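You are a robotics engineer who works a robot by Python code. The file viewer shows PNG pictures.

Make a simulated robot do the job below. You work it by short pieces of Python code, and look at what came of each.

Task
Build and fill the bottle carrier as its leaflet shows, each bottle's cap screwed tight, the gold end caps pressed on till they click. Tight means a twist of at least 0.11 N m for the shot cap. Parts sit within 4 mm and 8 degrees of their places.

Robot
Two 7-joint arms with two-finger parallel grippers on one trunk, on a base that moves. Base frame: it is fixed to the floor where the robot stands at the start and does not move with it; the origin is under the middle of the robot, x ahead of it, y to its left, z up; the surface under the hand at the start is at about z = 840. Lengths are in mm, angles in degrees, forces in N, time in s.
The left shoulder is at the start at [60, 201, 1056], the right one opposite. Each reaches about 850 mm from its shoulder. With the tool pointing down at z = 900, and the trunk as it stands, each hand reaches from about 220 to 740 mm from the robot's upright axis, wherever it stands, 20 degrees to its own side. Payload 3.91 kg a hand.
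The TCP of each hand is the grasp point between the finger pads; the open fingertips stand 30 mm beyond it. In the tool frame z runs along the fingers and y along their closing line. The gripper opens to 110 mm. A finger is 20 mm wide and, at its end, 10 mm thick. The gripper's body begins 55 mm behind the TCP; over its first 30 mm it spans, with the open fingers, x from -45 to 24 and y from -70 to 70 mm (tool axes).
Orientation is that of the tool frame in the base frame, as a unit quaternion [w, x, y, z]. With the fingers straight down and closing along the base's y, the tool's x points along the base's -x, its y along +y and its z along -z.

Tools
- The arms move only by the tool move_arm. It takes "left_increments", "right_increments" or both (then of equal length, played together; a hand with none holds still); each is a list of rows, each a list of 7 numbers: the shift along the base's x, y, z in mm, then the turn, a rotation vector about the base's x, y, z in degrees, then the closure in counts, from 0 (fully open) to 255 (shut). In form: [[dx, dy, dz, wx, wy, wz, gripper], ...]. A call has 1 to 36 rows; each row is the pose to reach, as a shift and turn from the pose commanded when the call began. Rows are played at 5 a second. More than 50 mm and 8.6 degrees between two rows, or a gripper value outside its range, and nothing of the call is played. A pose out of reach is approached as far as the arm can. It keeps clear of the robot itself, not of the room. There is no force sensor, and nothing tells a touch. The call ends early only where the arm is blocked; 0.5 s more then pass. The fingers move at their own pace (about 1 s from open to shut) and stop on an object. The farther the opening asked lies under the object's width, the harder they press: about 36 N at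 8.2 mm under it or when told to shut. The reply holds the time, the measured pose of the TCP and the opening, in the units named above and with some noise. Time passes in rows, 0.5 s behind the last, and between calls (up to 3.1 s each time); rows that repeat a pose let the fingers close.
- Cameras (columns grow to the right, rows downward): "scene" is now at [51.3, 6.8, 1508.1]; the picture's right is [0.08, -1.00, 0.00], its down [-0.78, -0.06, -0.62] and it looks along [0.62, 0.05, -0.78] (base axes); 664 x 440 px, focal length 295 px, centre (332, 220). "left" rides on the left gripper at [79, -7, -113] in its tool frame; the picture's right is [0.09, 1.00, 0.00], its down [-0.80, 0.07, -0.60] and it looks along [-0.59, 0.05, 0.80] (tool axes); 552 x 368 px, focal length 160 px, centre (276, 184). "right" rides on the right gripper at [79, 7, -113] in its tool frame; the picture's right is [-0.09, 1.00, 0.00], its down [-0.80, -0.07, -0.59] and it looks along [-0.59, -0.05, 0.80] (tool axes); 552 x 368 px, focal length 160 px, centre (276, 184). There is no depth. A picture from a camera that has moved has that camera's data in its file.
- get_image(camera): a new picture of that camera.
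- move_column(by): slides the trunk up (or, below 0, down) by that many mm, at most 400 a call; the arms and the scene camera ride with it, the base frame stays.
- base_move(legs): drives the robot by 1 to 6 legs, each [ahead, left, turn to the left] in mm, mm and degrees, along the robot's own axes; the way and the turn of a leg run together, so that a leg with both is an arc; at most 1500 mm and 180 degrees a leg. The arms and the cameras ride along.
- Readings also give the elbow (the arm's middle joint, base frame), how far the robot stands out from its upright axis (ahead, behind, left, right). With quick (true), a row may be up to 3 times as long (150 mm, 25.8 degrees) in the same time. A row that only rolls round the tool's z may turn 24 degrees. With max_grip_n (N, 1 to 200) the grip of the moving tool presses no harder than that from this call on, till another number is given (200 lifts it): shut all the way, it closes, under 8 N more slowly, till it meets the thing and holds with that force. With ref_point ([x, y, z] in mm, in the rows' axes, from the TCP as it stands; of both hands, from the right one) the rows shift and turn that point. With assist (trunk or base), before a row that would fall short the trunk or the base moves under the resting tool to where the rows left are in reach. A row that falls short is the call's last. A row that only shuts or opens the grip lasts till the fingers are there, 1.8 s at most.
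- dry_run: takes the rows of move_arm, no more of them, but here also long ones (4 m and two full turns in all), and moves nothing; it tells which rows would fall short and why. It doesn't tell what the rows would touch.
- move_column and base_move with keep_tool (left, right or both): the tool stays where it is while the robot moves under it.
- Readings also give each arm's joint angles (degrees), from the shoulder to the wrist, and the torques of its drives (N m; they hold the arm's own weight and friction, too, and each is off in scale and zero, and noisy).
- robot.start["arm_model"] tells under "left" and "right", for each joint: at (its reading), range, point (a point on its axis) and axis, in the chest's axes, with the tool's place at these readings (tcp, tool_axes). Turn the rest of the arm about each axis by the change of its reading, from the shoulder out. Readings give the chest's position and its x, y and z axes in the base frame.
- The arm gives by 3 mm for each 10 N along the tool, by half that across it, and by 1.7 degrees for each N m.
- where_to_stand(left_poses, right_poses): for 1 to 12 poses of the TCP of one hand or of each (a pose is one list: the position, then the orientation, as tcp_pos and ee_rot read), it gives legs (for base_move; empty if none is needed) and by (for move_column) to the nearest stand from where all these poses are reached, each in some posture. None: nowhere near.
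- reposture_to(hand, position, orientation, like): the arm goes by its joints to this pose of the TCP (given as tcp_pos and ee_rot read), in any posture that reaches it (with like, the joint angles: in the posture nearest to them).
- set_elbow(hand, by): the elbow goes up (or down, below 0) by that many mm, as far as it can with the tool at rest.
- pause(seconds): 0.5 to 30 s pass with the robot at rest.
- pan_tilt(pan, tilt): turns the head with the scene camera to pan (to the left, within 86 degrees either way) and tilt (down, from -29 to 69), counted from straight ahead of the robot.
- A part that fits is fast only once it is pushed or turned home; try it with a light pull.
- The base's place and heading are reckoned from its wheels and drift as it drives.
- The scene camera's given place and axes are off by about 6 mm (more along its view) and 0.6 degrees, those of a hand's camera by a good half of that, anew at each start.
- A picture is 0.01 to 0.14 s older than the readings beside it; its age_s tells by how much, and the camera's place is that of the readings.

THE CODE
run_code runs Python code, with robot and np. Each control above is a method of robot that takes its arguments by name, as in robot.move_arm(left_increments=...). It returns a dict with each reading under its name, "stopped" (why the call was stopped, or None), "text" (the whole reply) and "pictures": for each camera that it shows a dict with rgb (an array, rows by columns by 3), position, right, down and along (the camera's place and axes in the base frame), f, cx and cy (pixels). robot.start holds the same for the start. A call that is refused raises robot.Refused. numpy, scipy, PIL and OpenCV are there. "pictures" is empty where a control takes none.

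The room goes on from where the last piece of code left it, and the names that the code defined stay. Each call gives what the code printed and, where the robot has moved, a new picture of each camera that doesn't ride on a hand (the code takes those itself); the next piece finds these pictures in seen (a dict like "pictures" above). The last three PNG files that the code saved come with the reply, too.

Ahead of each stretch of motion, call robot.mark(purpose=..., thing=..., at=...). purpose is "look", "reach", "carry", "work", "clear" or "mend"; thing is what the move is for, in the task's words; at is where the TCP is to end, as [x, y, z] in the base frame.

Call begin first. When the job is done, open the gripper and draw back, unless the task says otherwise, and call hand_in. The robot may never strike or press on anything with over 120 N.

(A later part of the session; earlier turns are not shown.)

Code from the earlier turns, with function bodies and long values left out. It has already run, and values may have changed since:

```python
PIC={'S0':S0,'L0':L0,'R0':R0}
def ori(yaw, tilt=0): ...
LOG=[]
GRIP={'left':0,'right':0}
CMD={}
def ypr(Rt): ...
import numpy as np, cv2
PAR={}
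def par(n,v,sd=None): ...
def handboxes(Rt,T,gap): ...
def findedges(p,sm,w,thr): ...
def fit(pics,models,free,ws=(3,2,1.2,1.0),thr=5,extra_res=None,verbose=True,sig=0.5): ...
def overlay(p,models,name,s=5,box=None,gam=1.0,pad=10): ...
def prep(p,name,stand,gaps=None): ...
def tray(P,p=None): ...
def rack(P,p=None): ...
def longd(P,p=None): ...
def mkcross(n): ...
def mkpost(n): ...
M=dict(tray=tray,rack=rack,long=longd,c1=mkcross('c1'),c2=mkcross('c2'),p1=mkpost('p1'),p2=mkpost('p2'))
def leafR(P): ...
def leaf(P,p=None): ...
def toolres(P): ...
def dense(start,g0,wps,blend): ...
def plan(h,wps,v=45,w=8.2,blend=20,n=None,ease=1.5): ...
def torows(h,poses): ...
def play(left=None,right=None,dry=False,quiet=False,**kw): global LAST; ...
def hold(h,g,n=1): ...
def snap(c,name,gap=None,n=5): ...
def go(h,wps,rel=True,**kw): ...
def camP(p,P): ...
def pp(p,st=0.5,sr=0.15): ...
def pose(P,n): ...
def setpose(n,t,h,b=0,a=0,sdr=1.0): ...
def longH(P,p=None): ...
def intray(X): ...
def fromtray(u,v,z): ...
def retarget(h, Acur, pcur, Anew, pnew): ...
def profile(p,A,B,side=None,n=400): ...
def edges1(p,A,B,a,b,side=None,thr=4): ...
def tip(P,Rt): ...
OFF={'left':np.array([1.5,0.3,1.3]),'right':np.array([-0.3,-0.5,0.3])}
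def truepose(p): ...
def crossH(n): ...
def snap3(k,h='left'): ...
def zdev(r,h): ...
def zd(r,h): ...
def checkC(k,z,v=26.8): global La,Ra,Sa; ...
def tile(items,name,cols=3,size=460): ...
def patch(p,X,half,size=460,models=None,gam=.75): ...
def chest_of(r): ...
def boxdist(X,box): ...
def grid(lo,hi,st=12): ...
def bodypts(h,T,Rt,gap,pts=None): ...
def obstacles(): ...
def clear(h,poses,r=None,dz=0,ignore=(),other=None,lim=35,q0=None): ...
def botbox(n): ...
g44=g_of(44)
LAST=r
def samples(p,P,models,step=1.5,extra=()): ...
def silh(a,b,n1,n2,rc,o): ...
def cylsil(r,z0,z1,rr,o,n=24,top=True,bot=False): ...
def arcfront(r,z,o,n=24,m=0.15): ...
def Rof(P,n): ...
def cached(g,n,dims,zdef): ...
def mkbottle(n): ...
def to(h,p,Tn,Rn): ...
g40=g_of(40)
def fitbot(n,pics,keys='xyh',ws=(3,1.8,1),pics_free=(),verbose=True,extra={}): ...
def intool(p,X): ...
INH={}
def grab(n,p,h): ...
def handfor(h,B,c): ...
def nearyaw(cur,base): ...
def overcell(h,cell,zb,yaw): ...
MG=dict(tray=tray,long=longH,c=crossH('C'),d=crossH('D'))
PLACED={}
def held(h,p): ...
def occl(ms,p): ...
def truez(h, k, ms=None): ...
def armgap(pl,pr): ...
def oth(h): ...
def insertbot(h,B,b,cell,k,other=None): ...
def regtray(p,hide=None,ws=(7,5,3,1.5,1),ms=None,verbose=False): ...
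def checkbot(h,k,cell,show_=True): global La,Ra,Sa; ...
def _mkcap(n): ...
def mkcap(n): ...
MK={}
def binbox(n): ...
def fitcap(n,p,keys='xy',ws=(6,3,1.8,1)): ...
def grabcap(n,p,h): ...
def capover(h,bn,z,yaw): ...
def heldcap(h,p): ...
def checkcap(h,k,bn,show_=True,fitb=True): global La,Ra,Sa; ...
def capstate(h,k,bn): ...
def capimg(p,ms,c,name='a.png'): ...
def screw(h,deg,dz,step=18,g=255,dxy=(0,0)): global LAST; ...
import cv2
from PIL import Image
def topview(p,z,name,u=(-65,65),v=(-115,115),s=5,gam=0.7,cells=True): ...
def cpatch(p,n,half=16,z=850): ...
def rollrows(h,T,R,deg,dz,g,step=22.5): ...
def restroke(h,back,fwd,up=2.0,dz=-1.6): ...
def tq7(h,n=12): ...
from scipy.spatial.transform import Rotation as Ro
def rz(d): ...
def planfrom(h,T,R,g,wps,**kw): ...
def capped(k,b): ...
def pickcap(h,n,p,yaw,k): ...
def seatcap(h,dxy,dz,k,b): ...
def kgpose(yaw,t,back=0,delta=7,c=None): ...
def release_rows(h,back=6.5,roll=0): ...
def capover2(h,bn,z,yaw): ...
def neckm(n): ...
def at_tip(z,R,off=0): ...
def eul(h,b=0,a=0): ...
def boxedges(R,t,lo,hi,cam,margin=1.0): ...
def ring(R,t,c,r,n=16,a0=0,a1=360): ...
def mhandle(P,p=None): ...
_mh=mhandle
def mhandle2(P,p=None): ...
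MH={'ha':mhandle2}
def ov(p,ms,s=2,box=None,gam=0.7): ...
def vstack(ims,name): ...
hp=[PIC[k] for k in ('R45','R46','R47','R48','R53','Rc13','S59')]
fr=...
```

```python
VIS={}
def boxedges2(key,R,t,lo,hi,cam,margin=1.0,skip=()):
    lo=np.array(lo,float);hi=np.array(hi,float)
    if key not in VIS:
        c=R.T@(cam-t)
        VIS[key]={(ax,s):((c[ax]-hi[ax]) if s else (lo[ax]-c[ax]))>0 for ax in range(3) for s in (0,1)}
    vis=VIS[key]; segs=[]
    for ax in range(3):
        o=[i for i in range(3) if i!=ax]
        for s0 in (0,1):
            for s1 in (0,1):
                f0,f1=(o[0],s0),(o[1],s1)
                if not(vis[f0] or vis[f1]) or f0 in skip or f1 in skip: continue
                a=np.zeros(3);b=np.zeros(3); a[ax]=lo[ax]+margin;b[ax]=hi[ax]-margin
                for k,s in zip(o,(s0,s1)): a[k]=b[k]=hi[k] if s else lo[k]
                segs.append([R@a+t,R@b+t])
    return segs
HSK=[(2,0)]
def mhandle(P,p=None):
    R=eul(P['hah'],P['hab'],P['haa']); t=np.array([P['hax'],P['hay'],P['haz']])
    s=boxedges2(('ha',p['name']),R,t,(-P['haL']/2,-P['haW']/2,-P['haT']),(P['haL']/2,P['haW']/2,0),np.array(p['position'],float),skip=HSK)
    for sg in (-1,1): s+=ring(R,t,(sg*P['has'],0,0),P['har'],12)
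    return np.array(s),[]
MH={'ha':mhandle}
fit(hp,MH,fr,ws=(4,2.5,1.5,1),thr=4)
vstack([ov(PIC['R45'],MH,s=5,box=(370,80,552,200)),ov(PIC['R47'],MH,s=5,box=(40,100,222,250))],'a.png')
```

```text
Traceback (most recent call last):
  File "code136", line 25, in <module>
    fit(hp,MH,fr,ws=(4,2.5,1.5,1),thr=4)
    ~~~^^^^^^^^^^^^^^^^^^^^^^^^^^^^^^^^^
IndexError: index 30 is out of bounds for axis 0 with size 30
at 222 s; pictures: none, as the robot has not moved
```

```python
import dis
print(PLACED['bg2'].__dict__, MK['kr1'].__dict__, MG['tray'].__dict__, M['p1'].__dict__)
dis.dis(cached)
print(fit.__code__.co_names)
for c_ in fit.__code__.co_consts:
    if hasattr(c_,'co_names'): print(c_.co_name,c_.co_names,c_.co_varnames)
```

```text
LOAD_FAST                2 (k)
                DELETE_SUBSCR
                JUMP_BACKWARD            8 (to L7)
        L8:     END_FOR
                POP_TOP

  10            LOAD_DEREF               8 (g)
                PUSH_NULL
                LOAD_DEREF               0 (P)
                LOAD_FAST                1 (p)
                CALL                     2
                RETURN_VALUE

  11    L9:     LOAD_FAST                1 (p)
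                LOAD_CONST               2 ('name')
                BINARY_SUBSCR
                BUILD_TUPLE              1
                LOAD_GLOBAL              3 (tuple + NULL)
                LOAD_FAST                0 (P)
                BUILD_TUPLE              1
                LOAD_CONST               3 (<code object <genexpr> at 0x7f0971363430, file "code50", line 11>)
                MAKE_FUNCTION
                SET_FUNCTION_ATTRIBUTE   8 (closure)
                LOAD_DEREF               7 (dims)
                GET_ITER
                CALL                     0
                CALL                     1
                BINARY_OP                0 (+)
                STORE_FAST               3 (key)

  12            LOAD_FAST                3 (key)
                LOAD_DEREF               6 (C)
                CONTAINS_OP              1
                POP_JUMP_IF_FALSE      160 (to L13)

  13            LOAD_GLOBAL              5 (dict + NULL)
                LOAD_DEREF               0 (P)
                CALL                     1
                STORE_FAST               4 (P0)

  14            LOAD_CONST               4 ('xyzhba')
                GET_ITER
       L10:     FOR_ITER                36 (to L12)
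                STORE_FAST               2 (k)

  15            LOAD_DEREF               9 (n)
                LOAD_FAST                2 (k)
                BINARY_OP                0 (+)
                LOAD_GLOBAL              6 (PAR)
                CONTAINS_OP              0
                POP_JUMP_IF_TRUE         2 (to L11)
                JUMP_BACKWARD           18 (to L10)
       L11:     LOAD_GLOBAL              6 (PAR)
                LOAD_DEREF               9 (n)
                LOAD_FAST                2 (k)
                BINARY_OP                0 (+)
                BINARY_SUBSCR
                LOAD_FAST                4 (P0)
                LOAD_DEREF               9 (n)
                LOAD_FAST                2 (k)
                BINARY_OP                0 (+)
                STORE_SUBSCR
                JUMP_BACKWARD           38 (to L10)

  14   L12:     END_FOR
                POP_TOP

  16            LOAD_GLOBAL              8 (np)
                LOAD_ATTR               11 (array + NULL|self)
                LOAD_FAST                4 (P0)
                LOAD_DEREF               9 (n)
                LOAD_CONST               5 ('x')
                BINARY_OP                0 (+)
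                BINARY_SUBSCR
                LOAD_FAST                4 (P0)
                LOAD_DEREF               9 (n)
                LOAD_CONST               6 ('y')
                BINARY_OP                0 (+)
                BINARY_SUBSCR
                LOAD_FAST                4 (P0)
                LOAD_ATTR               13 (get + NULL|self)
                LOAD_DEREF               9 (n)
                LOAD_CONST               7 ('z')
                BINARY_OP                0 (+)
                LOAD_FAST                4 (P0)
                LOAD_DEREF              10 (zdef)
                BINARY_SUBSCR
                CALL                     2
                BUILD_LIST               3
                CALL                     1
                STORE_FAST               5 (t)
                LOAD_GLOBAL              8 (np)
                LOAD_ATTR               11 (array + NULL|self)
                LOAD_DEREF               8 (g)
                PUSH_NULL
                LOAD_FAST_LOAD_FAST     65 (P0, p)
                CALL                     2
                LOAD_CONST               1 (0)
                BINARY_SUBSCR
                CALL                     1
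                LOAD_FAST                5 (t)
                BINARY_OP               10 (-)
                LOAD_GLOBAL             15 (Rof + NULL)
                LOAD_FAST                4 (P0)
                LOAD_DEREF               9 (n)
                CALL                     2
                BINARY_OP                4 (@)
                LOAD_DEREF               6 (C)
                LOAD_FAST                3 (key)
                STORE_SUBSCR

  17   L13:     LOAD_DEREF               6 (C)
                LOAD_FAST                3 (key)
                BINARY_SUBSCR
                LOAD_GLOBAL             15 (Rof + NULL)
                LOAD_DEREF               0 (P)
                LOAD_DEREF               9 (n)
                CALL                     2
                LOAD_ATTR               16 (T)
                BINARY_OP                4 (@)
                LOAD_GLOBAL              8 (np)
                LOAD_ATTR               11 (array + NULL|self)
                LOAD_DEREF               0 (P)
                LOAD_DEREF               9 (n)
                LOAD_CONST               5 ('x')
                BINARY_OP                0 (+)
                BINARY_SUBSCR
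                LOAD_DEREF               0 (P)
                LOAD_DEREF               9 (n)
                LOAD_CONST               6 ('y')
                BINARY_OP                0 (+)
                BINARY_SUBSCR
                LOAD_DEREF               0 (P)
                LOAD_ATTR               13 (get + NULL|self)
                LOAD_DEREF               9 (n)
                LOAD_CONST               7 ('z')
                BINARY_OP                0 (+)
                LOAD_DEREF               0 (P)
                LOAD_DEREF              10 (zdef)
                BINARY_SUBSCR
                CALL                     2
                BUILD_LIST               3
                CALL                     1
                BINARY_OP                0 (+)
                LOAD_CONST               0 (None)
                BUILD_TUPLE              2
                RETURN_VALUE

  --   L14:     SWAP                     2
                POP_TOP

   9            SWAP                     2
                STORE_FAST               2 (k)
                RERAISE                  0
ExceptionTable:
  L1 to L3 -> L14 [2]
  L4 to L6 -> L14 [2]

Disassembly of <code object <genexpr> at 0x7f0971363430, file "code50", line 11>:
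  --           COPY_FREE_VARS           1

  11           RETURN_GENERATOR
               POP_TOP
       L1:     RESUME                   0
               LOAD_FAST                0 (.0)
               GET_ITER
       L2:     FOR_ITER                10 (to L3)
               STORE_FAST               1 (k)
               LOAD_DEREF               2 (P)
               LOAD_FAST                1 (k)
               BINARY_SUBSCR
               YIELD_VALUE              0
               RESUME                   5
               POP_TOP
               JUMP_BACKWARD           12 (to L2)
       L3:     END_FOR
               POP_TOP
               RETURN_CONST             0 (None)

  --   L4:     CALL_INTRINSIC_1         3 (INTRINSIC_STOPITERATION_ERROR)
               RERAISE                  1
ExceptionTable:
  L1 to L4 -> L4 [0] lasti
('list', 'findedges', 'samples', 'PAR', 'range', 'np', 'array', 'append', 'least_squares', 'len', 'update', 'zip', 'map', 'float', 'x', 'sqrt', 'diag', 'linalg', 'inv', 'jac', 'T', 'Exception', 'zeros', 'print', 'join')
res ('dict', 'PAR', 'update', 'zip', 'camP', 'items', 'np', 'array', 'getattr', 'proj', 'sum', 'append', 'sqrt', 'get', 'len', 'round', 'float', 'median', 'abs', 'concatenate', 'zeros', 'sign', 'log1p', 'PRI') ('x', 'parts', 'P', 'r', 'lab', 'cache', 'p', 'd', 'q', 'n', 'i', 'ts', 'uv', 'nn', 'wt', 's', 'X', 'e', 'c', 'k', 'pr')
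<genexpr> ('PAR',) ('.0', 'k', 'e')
at 222 s; pictures: none, as the robot has not moved
```

```python
print(PLACED['bg2'].__dict__, MK['kr1'].__dict__, MG['tray'].__dict__, M['p1'].__dict__)
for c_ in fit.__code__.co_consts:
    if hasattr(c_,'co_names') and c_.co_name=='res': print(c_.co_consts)
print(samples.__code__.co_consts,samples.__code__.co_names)
```

```text
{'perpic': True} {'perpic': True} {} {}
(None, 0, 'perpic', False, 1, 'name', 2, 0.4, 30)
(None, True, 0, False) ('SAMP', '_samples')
at 222 s; pictures: none, as the robot has not moved
```

```python
mhandle.perpic=True
def neckm(n):
    def f(P,p=None):
        seg,nr=PLACED[n](P,p)
        keep=np.where(seg[:,:,2].min(1)>929)[0]
        return seg[keep],(nr if nr is not None else [])
    f.perpic=True
    return f
fit(hp,MH,fr,ws=(4,2.5,1.5,1),thr=4)
vstack([ov(PIC['R45'],MH,s=5,box=(370,80,552,200)),ov(PIC['R47'],MH,s=5,box=(40,100,222,250))],'a.png')
```

```text
hax=630.20(0.12), hay=-364.62(0.22), haz=849.38(0.25), hah=8.24(0.06), haL=219.51(0.33), haW=24.24(0.10), has=92.67(0.17), har=5.28(0.08), R47_0=0.32(0.54), R47_1=-0.06(0.56), R47_2=-0.28(0.64), R47_3=0.18(0.15), R47_4=-0.26(0.12), R47_5=-0.23(0.13), R48_0=0.41(0.54), R48_1=0.66(0.56), R48_2=-0.64(0.61), R48_3=0.23(0.14), R48_4=-0.28(0.11), R48_5=-0.21(0.13)
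[('R45', 'ha', 71, 0.28), ('R46', 'ha', 71, 0.19), ('R47', 'ha', 109, 0.09), ('R48', 'ha', 111, 0.09), ('R53', 'ha', 86, 0.17), ('Rc13', 'ha', 85, 0.52), ('S59', 'ha', 117, 0.18)]
at 222 s; pictures: a.png
```

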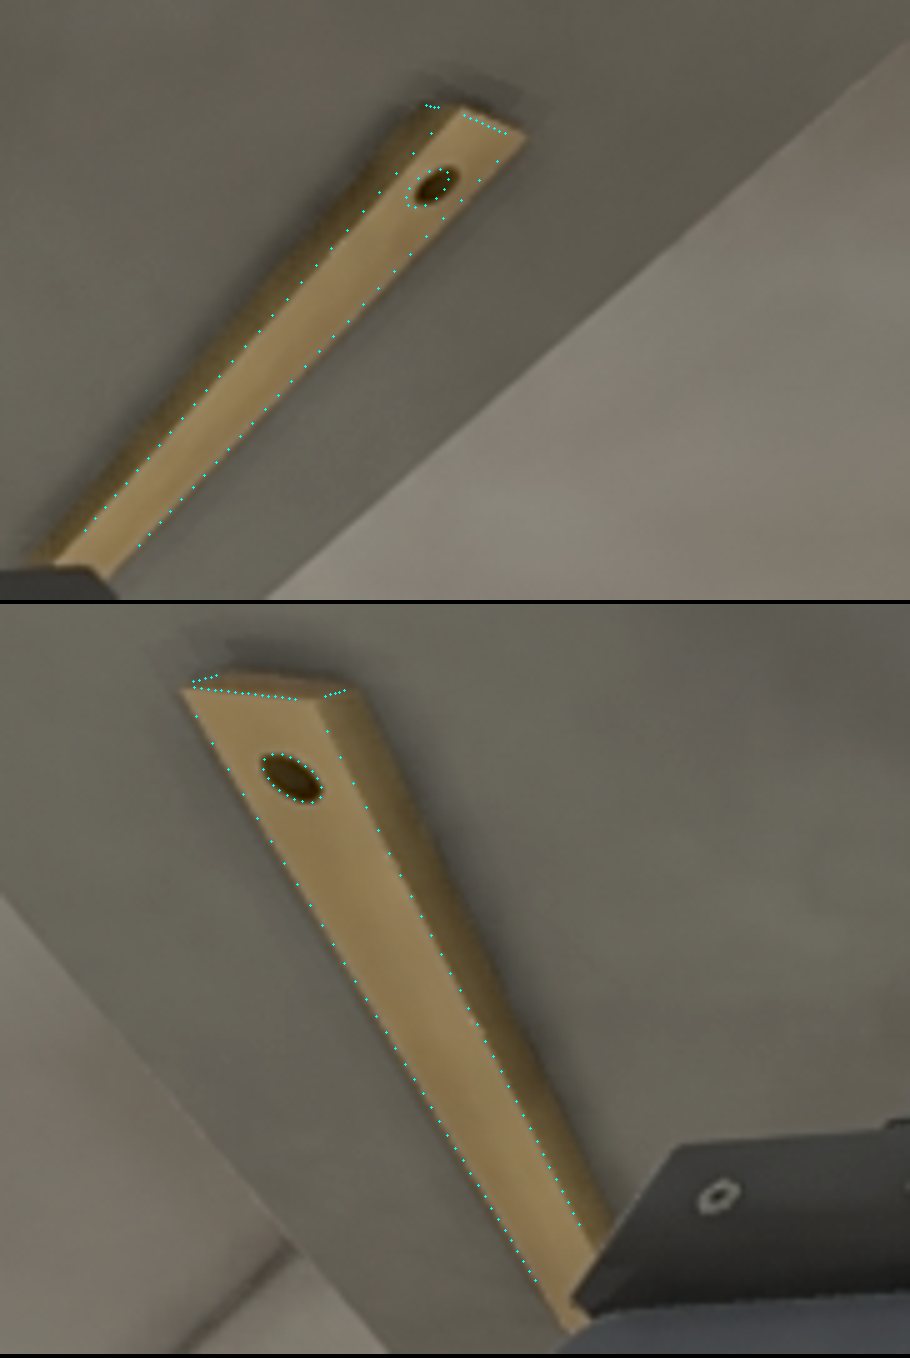

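```python
P0=release_rows('right',6.5,33.6)
T1,R1,_=P0[-1]; y1=ypr(R1)[0]
robot.mark(purpose='clear',thing='green cap on the far left bottle',at=[float(x) for x in T1])
r=play(right=P0,quiet=True)
pc=snap('right','R64'); regtray(pc)
capped('kg2','bg2'); INH.pop('right',None)
topview(pc,917.2,'a.png',u=(-75,75))
Tw=np.array([PAR['hax'],PAR['hay'],905.])
wps=[(T1+[0,-12,8],ori(y1+4),g40),(np.array([630,-230,1000.]),ori(-5),g44),(np.array([630,-345,950.]),ori(6),g44),(Tw-OFF['right'],ori(8.2),g44)]
PR=plan('right',wps,v=40,w=8,blend=30)
pl=snap('left','L64'); fitcap('kr1',pl)
Tn=np.array([PAR['kr1x'],PAR['kr1y'],873.3]); Tc,Rc=to('left',pl,Tn,ori(95))
PL=plan('left',[(Tc,Rc,g44)],v=12)
print(len(PR),len(PL),Tc,ypr(Rc))
clear('right',PR,other='left');clear('left',PL)
```

```text
R64 pic shift [-0.74, -1.18, -0.22, 0.27, -0.19, 0.06]
kr1x=365.28(0.17), kr1y=111.86(0.19)
[('L64', 'kr1', 35, 0.21)]
12 4 [364.03 111.57 873.27] [95.11  0.38 -0.08]
right 12 rows; ik err 0.0 min elbow 87.0 J7 -9.0 71.0 end [ 29.  43.   1.  88. -28.  42.  -9.] {'fing-table': (34, 11), 'fing-br2n': (20, 0), 'fing-bg2n': (20, 0), 'fing-by1n': (23, 3), 'fing-by2n': (23, 0), 'fing-bg1n': (23, 2), 'fing-br1n': (24, 1)}
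left 4 rows; ik err 0.0 min elbow 135.0 J7 110.0 110.0 end [-42.  55. -21. 135.   5.   1. 110.] {'fing-table': (3, 3)}
at 224 s; pictures: scene, a.png
```

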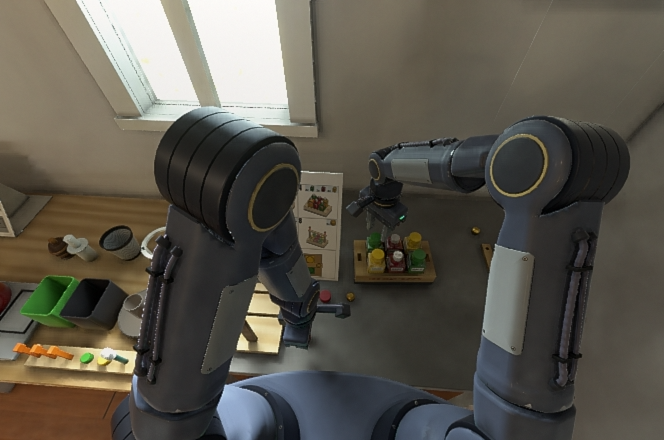

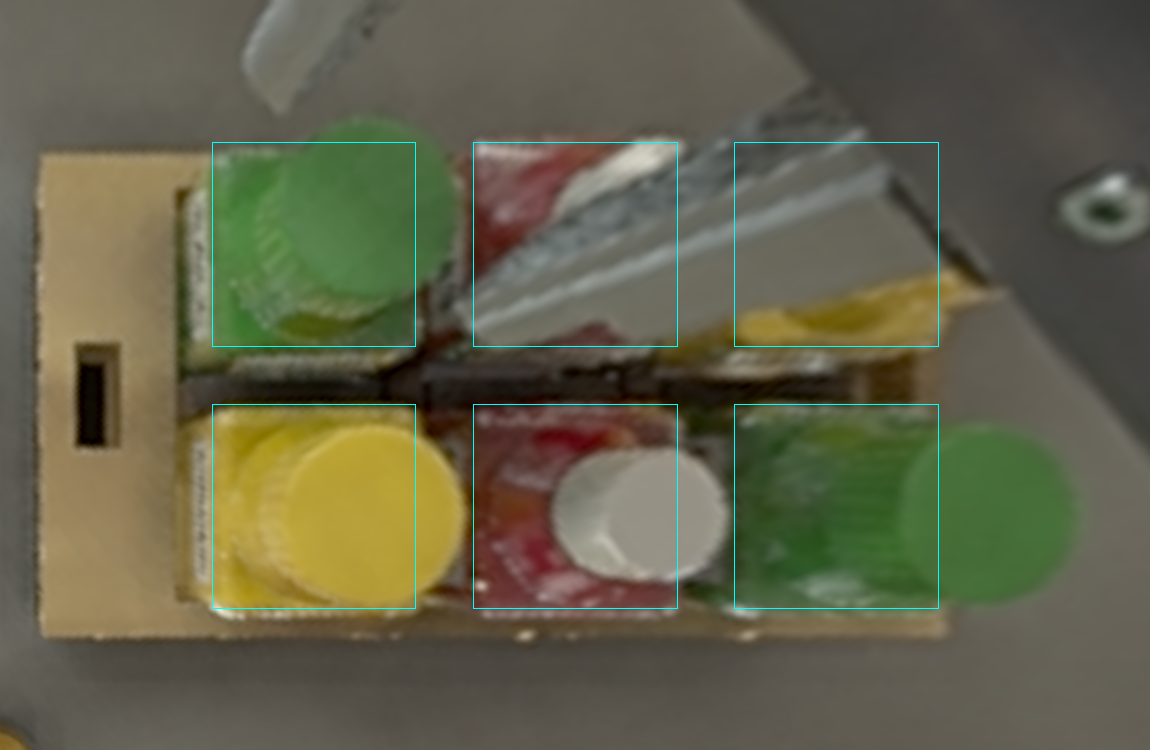

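```python
TL0,RL0=CMD['left']
PLx=[(TL0,RL0,GRIP['left'])]*(len(PR)-len(PL))+PL
robot.mark(purpose='reach',thing='red cap (left hand); right hand to the handle bar',at=[float(x) for x in Tn])
r=play(left=PLx,right=PR,quiet=True)
r=play(left=[(Tc,Rc,255)],max_grip_n=12)
p=snap('left','L65'); grabcap('kr1',p,'left')
tile([cpatch(p,'kr1',26)],'a.png',cols=1)
Th,Rh=capover('left','br2',943.3+20,125)
T0,R0=CMD['left']
wps=[(T0+[0,0,25],ori(96),255),(np.array([440,40,985.]),ori(103),255),(np.array([610,-62,996.]),ori(122),255),(Th-OFF['left'],Rh,255)]
P=plan('left',wps,v=38,w=8,blend=22)
for x in P: print(np.round(x[0],1),np.round(ypr(x[1]),1),round(x[2]))
q=clear('left',P,other='right')
full_turn=[(Th+[0,0,-14],ori(y),255) for y in range(125,-200,-20)]
clear('left',full_turn,other='right',q0=q)
```

```text
t 230.5 stopped None
left read [365.1 113.4 874.9] cam [365.41 113.22 873.09] ypr [94.72  0.14 -0.2 ] gap 30.1 q [-42.  55. -22. 135.   6.   1. 109.] elbow [ 351.  117. 1396.]
   dev [ 1.38  1.65 -0.18] read-dev [1.07 1.83 1.63] rot [ 0.25 -0.1  -0.39] tq [-2.22 -6.95  0.28  0.    0.07 -0.04  0.  ]
base [108.9, -14.7, 8.1] chest [106.2, -13.5, 1146.2]
kr1x=365.86(0.20), kr1y=112.51(0.28), kr1z=853.62(0.44)
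[('L65', 'kr1', 44, 0.26)]
in hand [ 0.7  -0.33 19.47]
[364.  111.6 885.5] [95.5  0.2 -0. ] 255
[377.   99.3 913.1] [97.2  0.   0. ] 255
[397.5  80.1 936.5] [99.1  0.   0. ] 255
[417.9  60.8 959.8] [101.   0.   0.] 255
[440.2  41.2 980.9] [103.1   0.    0. ] 255
[470.3  21.8 987. ] [106.4   0.    0. ] 255
[501.6   3.  989. ] [109.9   0.    0. ] 255
[532.9 -15.8 991. ] [113.4   0.    0. ] 255
[564.2 -34.5 993. ] [116.9   0.    0. ] 255
[595.6 -53.3 994.9] [120.4   0.   -0. ] 255
[624.5 -67.9 987.6] [123.8   0.1  -0.1] 255
[634.4 -72.  981.8] [125.    0.1  -0.2] 255
left 12 rows; ik err 0.0 min elbow 59.0 J7 109.0 145.0 end [-50.  73. -32.  59.  16.  64. 145.] {'fing-table': (15, 0), 'fing-br2': (33, 11), 'fing-br2n': (5, 11), 'fing-bg2n': (20, 10), 'fing-by1n': (23, 11), 'fing-by2n': (16, 8), 'fing-br1n': (18, 9)}
left 17 rows; ik err 0.0 min elbow 59.0 J7 -145.0 145.0 end [ -22.   74.   28.   59.  -47.   71. -145.] {'fing-br1': (27, 3), 'fing-by1': (27, 3), 'fing-br2': (20, 16), 'fing-bg2': (25, 8), 'fing-br2n': (0, 0), 'fing-bg2n': (20, 13), 'fing-by1n': (23, 0), 'fing-br1n': (25, 0)}
at 231 s; pictures: scene, a.png
```

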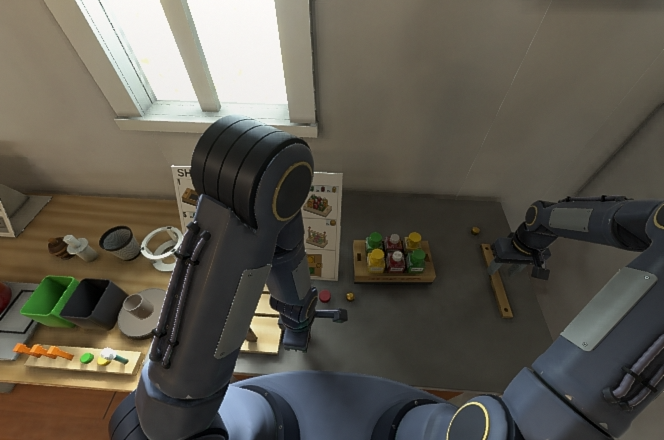

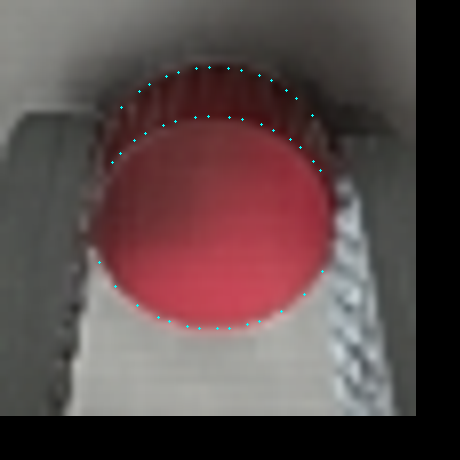

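```python
robot.mark(purpose='carry',thing='red cap to the far middle red bottle',at=[float(x) for x in Th])
r=play(left=P)
out=checkcap('left',66,'br2')
```

```text
t 233.4 stopped None
left read [635.9 -70.8 980.9] cam [634.1  -70.92 980.67] ypr [124.66  -0.46  -0.53] gap 30.1 q [-51.  74. -33.  59.  17.  64. 144.] elbow [ 367.   21. 1323.]
   dev [-0.31  1.07 -1.09] read-dev [ 1.49  1.19 -0.87] rot [ 0.68  0.07 -0.34] tq [ -3.7  -14.07  -1.34  -7.41   0.12  -0.22   0.03]
base [108.9, -14.7, 8.1] chest [107.4, -13.8, 1145.9]
L66 pic shift [2.11, -0.97, -1.39, -0.21, 0.01, -0.16]
kr1x=636.83(0.20), kr1y=-72.47(0.20), kr1z=960.12(0.38), br2x=636.30(0.15), br2y=-71.60(0.11), br2h=11.10(0.56)
[('L66', 'br2', 72, 0.12), ('L66', 'kr1', 49, 0.27)]
cap-neck [ 0.53 -0.87 16.82] by grip [ 0.63 -0.51 16.51] neck in tray [ 26.7    0.83 943.3 ] bottle yaw off -0.628103457033685
at 233 s; pictures: scene, a.png
```

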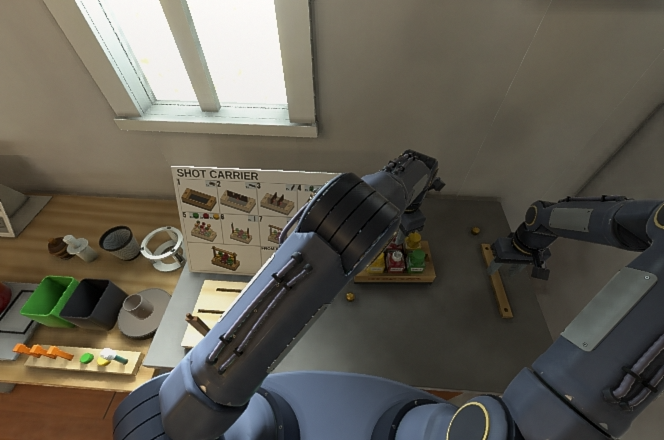

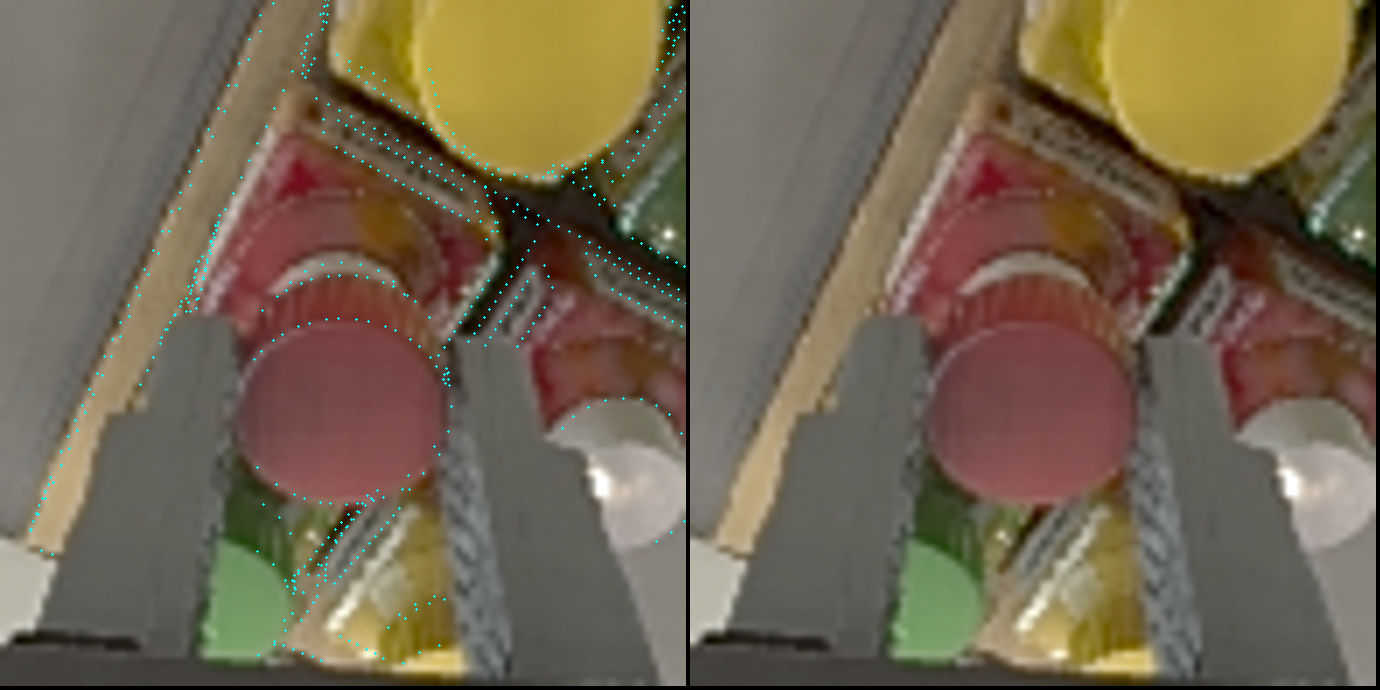

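```python
robot.mark(purpose='carry',thing='red cap onto the far middle red bottle',at=[636.3,-71.6,970.])
p,d=seatcap('left',(-0.5,0.6),-12.3,18,'br2')
if d[2]<9.2 and np.hypot(*d[:2])<2.5:
    robot.mark(purpose='work',thing='screw the red cap on the far middle bottle',at=[float(x) for x in CMD['left'][0]])
    r=screw('left',315,-2.0,step=22.5)
    p,ms_,c,nk=capstate('left',19,'br2'); capimg(p,ms_,c,'b.png')
```

```text
t 234.4 stopped None
left read [635.6 -71.  971.8] cam [633.84 -70.6  971.07] ypr [124.59  -0.07  -0.25] gap 30.1 q [-51.  74. -32.  60.  17.  63. 144.] elbow [ 369.   23. 1319.]
   dev [-0.08  0.79  1.6 ] read-dev [1.69 0.39 2.33] rot [ 0.2   0.08 -0.41] tq [ -3.06 -11.11  -0.87  -6.33   0.23  -0.56   0.06]
base [108.9, -14.7, 8.1] chest [106.9, -13.6, 1146.0]
Lc18 pic shift [2.07, -1.23, 0.59, -0.43, 0.02, -0.0]
cap-neck [ 0.99 -1.27  9.09] by grip [ 1.2  -0.82  8.9 ] neck in tray [ 25.87   1.13 943.3 ] bottle yaw off -0.3
t 237.9 stopped None
left read [635.2 -71.  969.6] cam [632.98 -71.35 967.82] ypr [169.76  -0.1   -0.16] gap 30.1 q [ -23.   73.   27.   60.  -46.   70. -140.] elbow [ 445.  155. 1282.]
   dev [-0.93  0.04  0.35] read-dev [1.29 0.39 2.13] rot [ 0.    0.24 -0.24] tq [ -3.51 -11.88   2.46  -4.96  -0.08  -0.12   0.  ]
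base [108.9, -14.6, 8.1] chest [107.1, -13.4, 1145.9]
Lc19 pic shift [1.16, -0.08, 1.18, -0.57, -0.71, 0.18]
cap-neck [-0.42  1.35  6.34] by grip [-0.63  1.61  6.23] neck in tray [ 25.87  -0.4  943.3 ] bottle yaw off -2.1
at 238 s; pictures: scene, a.png, b.png
```

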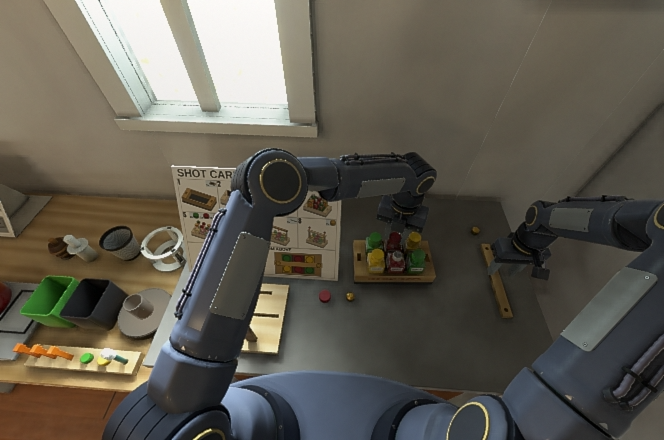

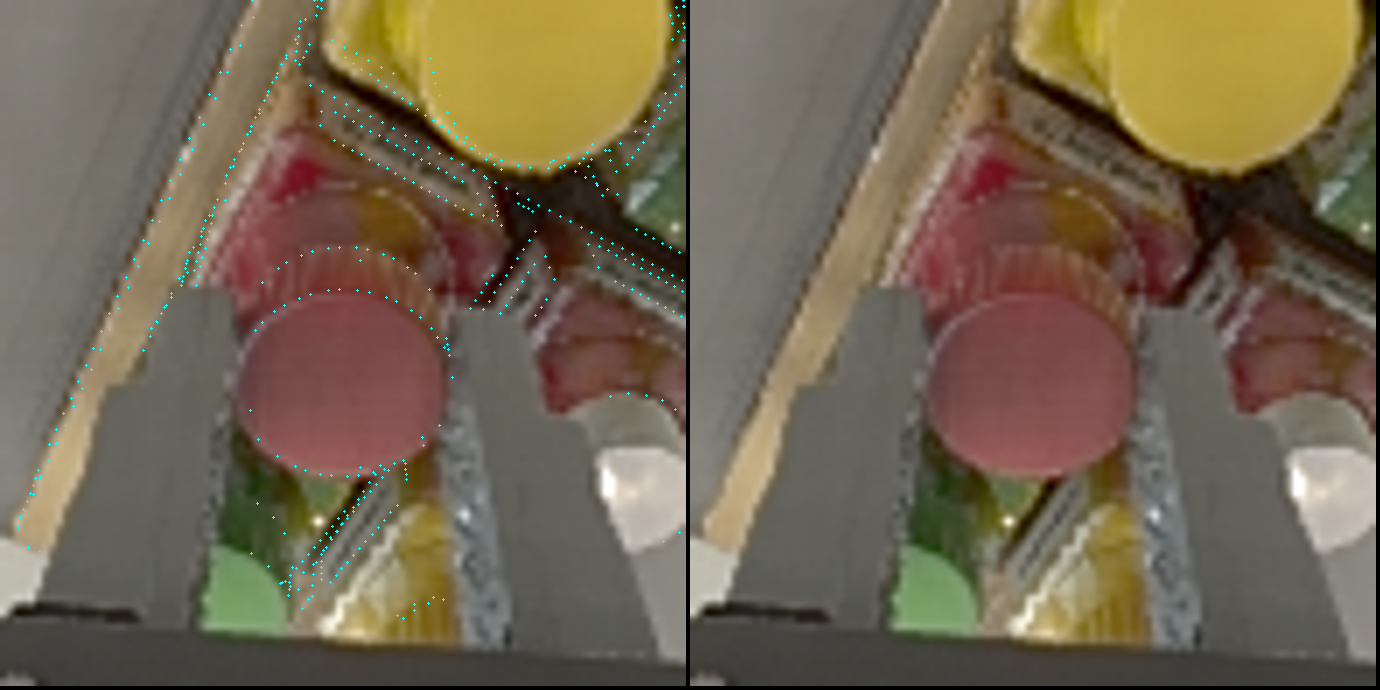

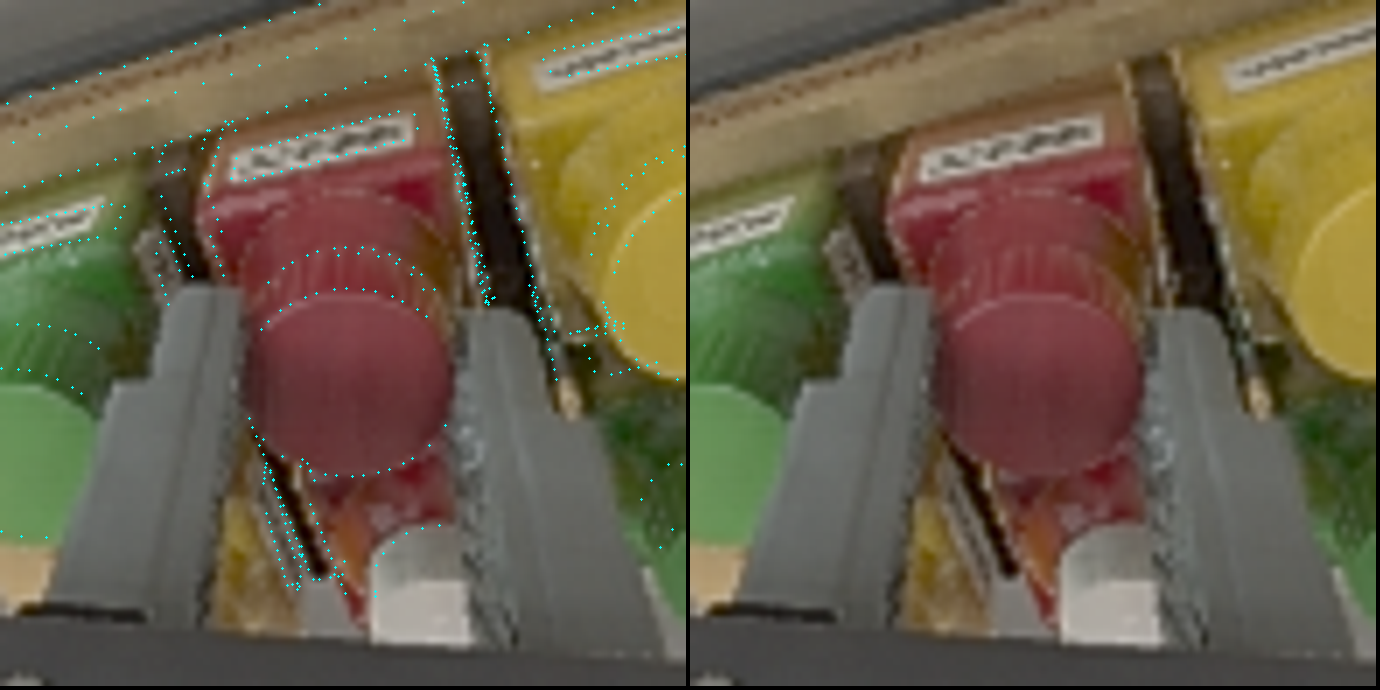

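```python
P=restroke('left',292.5,275,up=2.0,dz=-2.5)
r=play(left=P)
p,ms_,c,nk=capstate('left',20,'br2')
topview(p,917.2,'a.png',u=(-75,75));
```

```text
28 rows
t 246.1 stopped None
left read [634.5 -70.7 967.7] cam [634.77 -70.75 967.11] ypr [-172.44   -0.12   -0.44] gap 30.5 q [ -23.   73.   26.   60.  -45.   70. -123.] elbow [ 444.  150. 1282.]
   dev [0.86 0.64 0.15] read-dev [0.59 0.69 0.73] rot [0.2  0.28 0.06] tq [ -4.68 -14.09   2.85  -5.36  -0.05   0.57  -0.04]
base [108.9, -14.7, 8.1] chest [108.7, -13.4, 1146.4]
Lc20 pic shift [0.98, -1.22, -0.19, -0.16, -0.36, 0.04]
cap-neck [-0.65  0.51  4.22] by grip [1.64 0.86 4.15] neck in tray [ 25.1    0.42 943.3 ] bottle yaw off -4.9
at 246 s; pictures: scene, a.png
```

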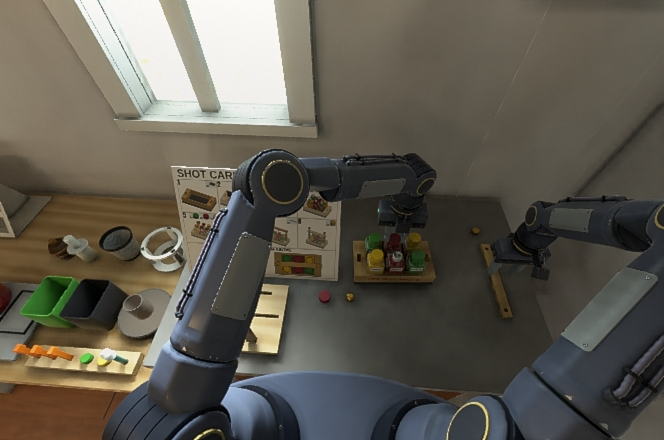

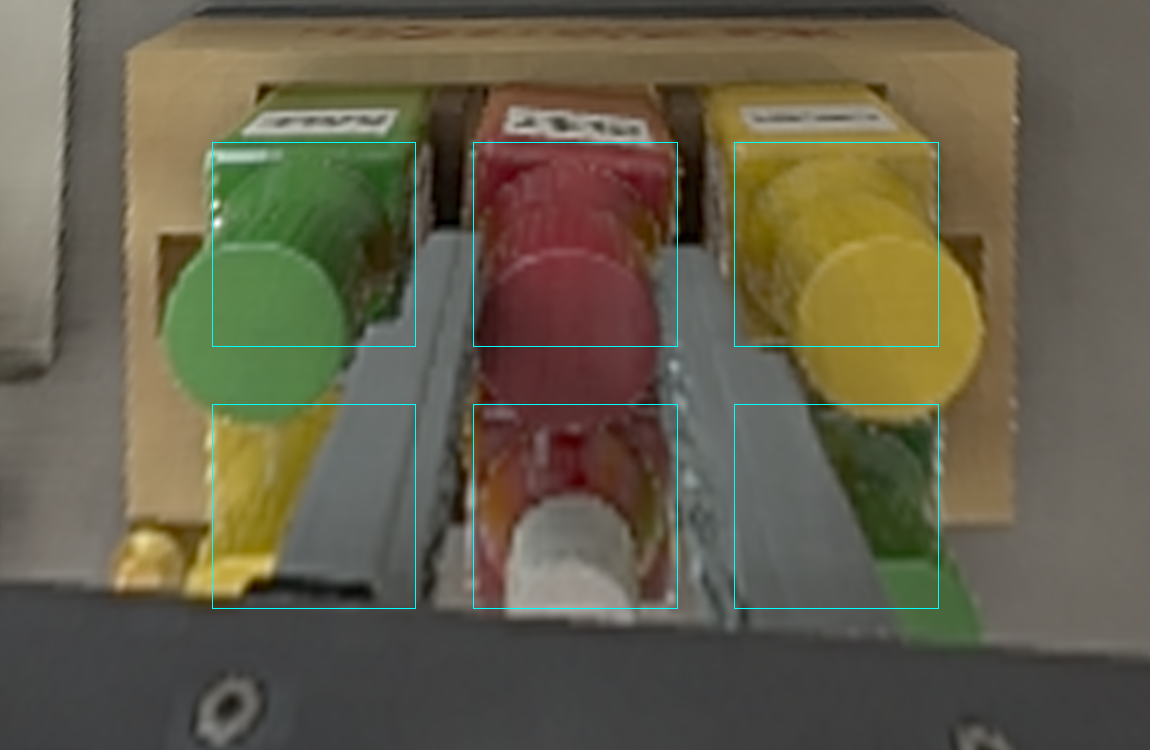

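```python
r=screw('left',28,-0.3,step=10)
p,ms_,c,nk=capstate('left',21,'br2')
topview(p,917.2,'a.png',u=(-75,75));
print([ (e['time_s'],e['left_joint angles'][6],e['left_joint torques'][6]) for e in LOG[-14:]])
print(np.mean([e['left_joint torques'][6] for e in LOG[-40:-8]]),np.std([e['left_joint torques'][6] for e in LOG[-40:-8]]))
```

```text
t 247.5 stopped None
left read [634.6 -69.8 967. ] cam [632.07 -70.11 968.25] ypr [159.48  -0.2   -0.22] gap 30.5 q [ -21.   74.   30.   60.  -49.   72. -149.] elbow [ 450.  158. 1275.]
   dev [-1.84  1.28  1.58] read-dev [0.69 1.59 0.33] rot [ 0.14  0.31 -0.02] tq [ -4.45 -14.46   2.62  -6.28  -0.52  -0.41  -0.06]
base [108.8, -14.7, 8.1] chest [108.4, -12.9, 1145.2]
Lc21 pic shift [0.83, -1.37, -1.22, -0.3, -0.74, 0.09]
cap-neck [-1.08 -0.36  4.38] by grip [-1.25  0.67  4.27] neck in tray [ 25.45   0.59 943.3 ] bottle yaw off -4.2
[(197.3, 110.6, 0.01), (199.9, 110.6, 0.04), (201.2, 110.6, 0.05), (204.4, 110.6, 0.08), (205.6, 110.6, 0.01), (209.1, 110.6, 0.04), (214.4, 110.6, 0.01), (222.3, 110.6, 0.0), (230.5, 109.1, 0.0), (233.4, 144.4, 0.03), (234.4, 144.1, 0.06), (237.9, -140.3, 0.0), (246.1, -122.8, -0.04), (247.5, -149.4, -0.06)]
0.036875000000000005 0.0208322916406237
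at 248 s; pictures: scene, a.png
```

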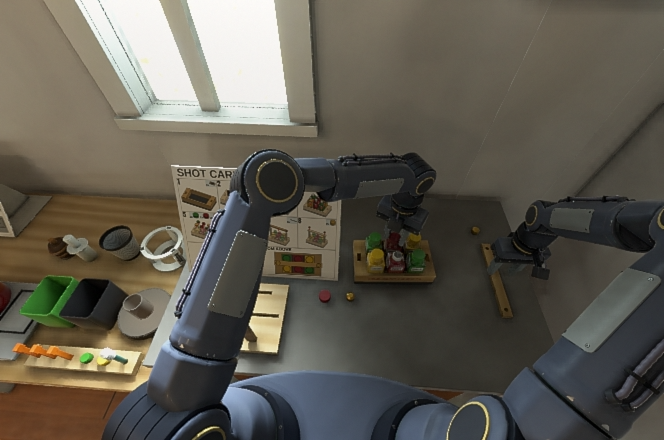

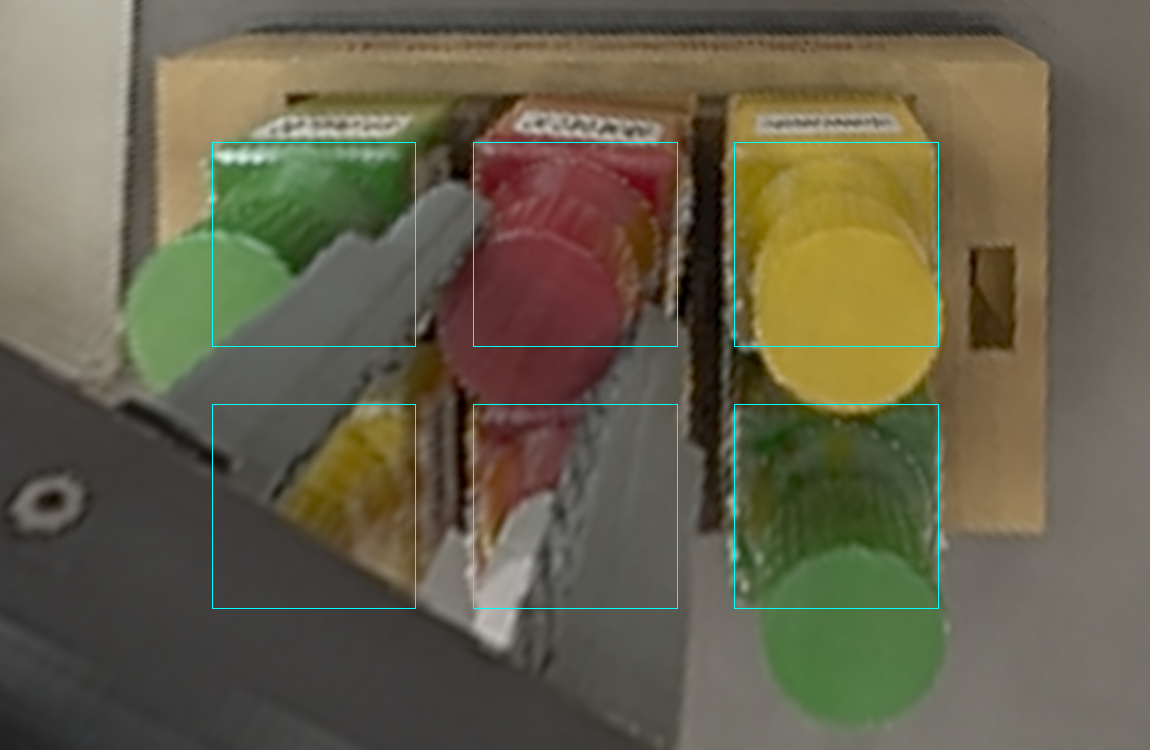

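```python
def ribs(p,box=(250,128,302,185),s=8):
    im=p['f32'][box[1]:box[3],box[0]:box[2]]
    im=cv2.resize(im,None,fx=s,fy=s,interpolation=cv2.INTER_CUBIC)
    return (np.clip(im/255*1.4,0,1)**0.8*255).astype(np.uint8)
Image.fromarray(np.vstack([np.hstack([ribs(PIC[k]) for k in ('Lc19','Lc20','Lc21')]),np.hstack([ribs(PIC[k]) for k in ('Rc10','Rc11','Rc12')])])).save('a.png')
print([(e['time_s'],e['left_finger_gap']) for e in LOG[-6:]])
print(LAST['text'][-900:])
```

```text
[(230.5, 30.1), (233.4, 30.1), (234.4, 30.1), (237.9, 30.1), (246.1, 30.5), (247.5, 30.5)]
: 247.5
left_tcp_pos: [634.6, -69.8, 967.0]
left_ee_rot: [-0.002, 0.984, -0.179, -0.002]
left_finger_gap: 30.5
left_joint angles: [-21.4, 73.9, 30.1, 59.9, -48.8, 71.5, -149.4]
left_joint torques: [-4.45, -14.46, 2.62, -6.28, -0.52, -0.41, -0.06]
left_elbow: [449.5, 158.4, 1275.3]
right_tcp_pos: [631.1, -363.0, 904.7]
right_ee_rot: [0.001, -0.071, 0.997, 0.0]
right_finger_gap: 43.0
right_joint angles: [29.5, 42.5, 2.1, 88.8, -28.8, 42.5, -7.8]
right_joint torques: [-4.45, -22.47, 1.19, -5.13, -0.02, 0.19, 0.03]
right_elbow: [416.9, -363.5, 1339.0]
left joints allow a turn about the tool's z of: [20.0, -360.0]
trunk travel left (down, up): [-590.0, 0.0]
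robot x, y, heading: [108.8, -14.7, 8.1]
stands out: [613.0, 287.0, 291.0, 479.0]
chest position: [108.4, -12.9, 1145.2]
chest axes: [[0.9899, 0.1415, -0.0021], [-0.1415, 0.9899, 0.0014], [0.0023, -0.0011, 1.0]]
head pan, tilt: [4.6, 51.3]
at 248 s; pictures: a.png
```

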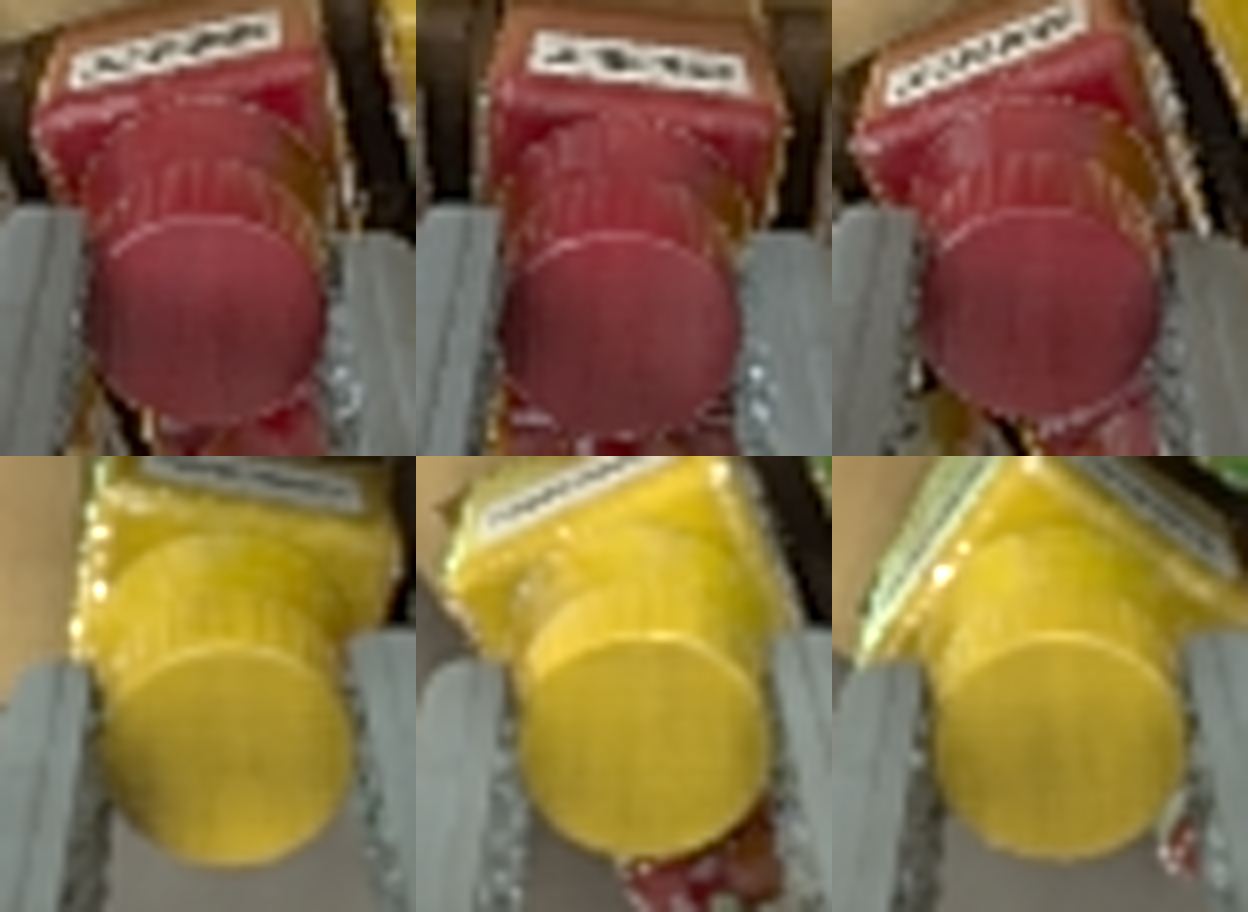

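```python
T0,R0=CMD['left']
P=[(T0,R0,255)]*2+rollrows('left',T0,R0,15,0,255,step=5)
r=play(left=P,max_grip_n=22)
p,ms_,c,nk=capstate('left',22,'br2')
topview(p,917.2,'a.png',u=(-75,75));
Image.fromarray(np.hstack([ribs(PIC[k]) for k in ('Lc20','Lc21','Lc22')])).save('b.png')
```

```text
t 248.9 stopped None
left read [634.9 -70.  967. ] cam [633.05 -71.09 966.95] ypr [145.04  -0.2   -0.24] gap 30.3 q [ -21.   74.   32.   60.  -51.   72. -163.] elbow [ 449.  163. 1271.]
   dev [-0.86  0.3   0.28] read-dev [0.99 1.39 0.33] rot [0.22 0.25 0.54] tq [ -5.03 -14.42   3.9   -5.01  -0.21  -0.27  -0.3 ]
base [108.9, -14.7, 8.1] chest [108.8, -12.8, 1145.2]
Lc22 pic shift [0.43, -0.37, -0.09, -0.4, -0.58, 0.18]
cap-neck [-0.94 -1.16  4.21] by grip [-0.26 -0.53  4.1 ] neck in tray [ 25.22   1.66 943.3 ] bottle yaw off -5.0
at 249 s; pictures: scene, a.png, b.png
```

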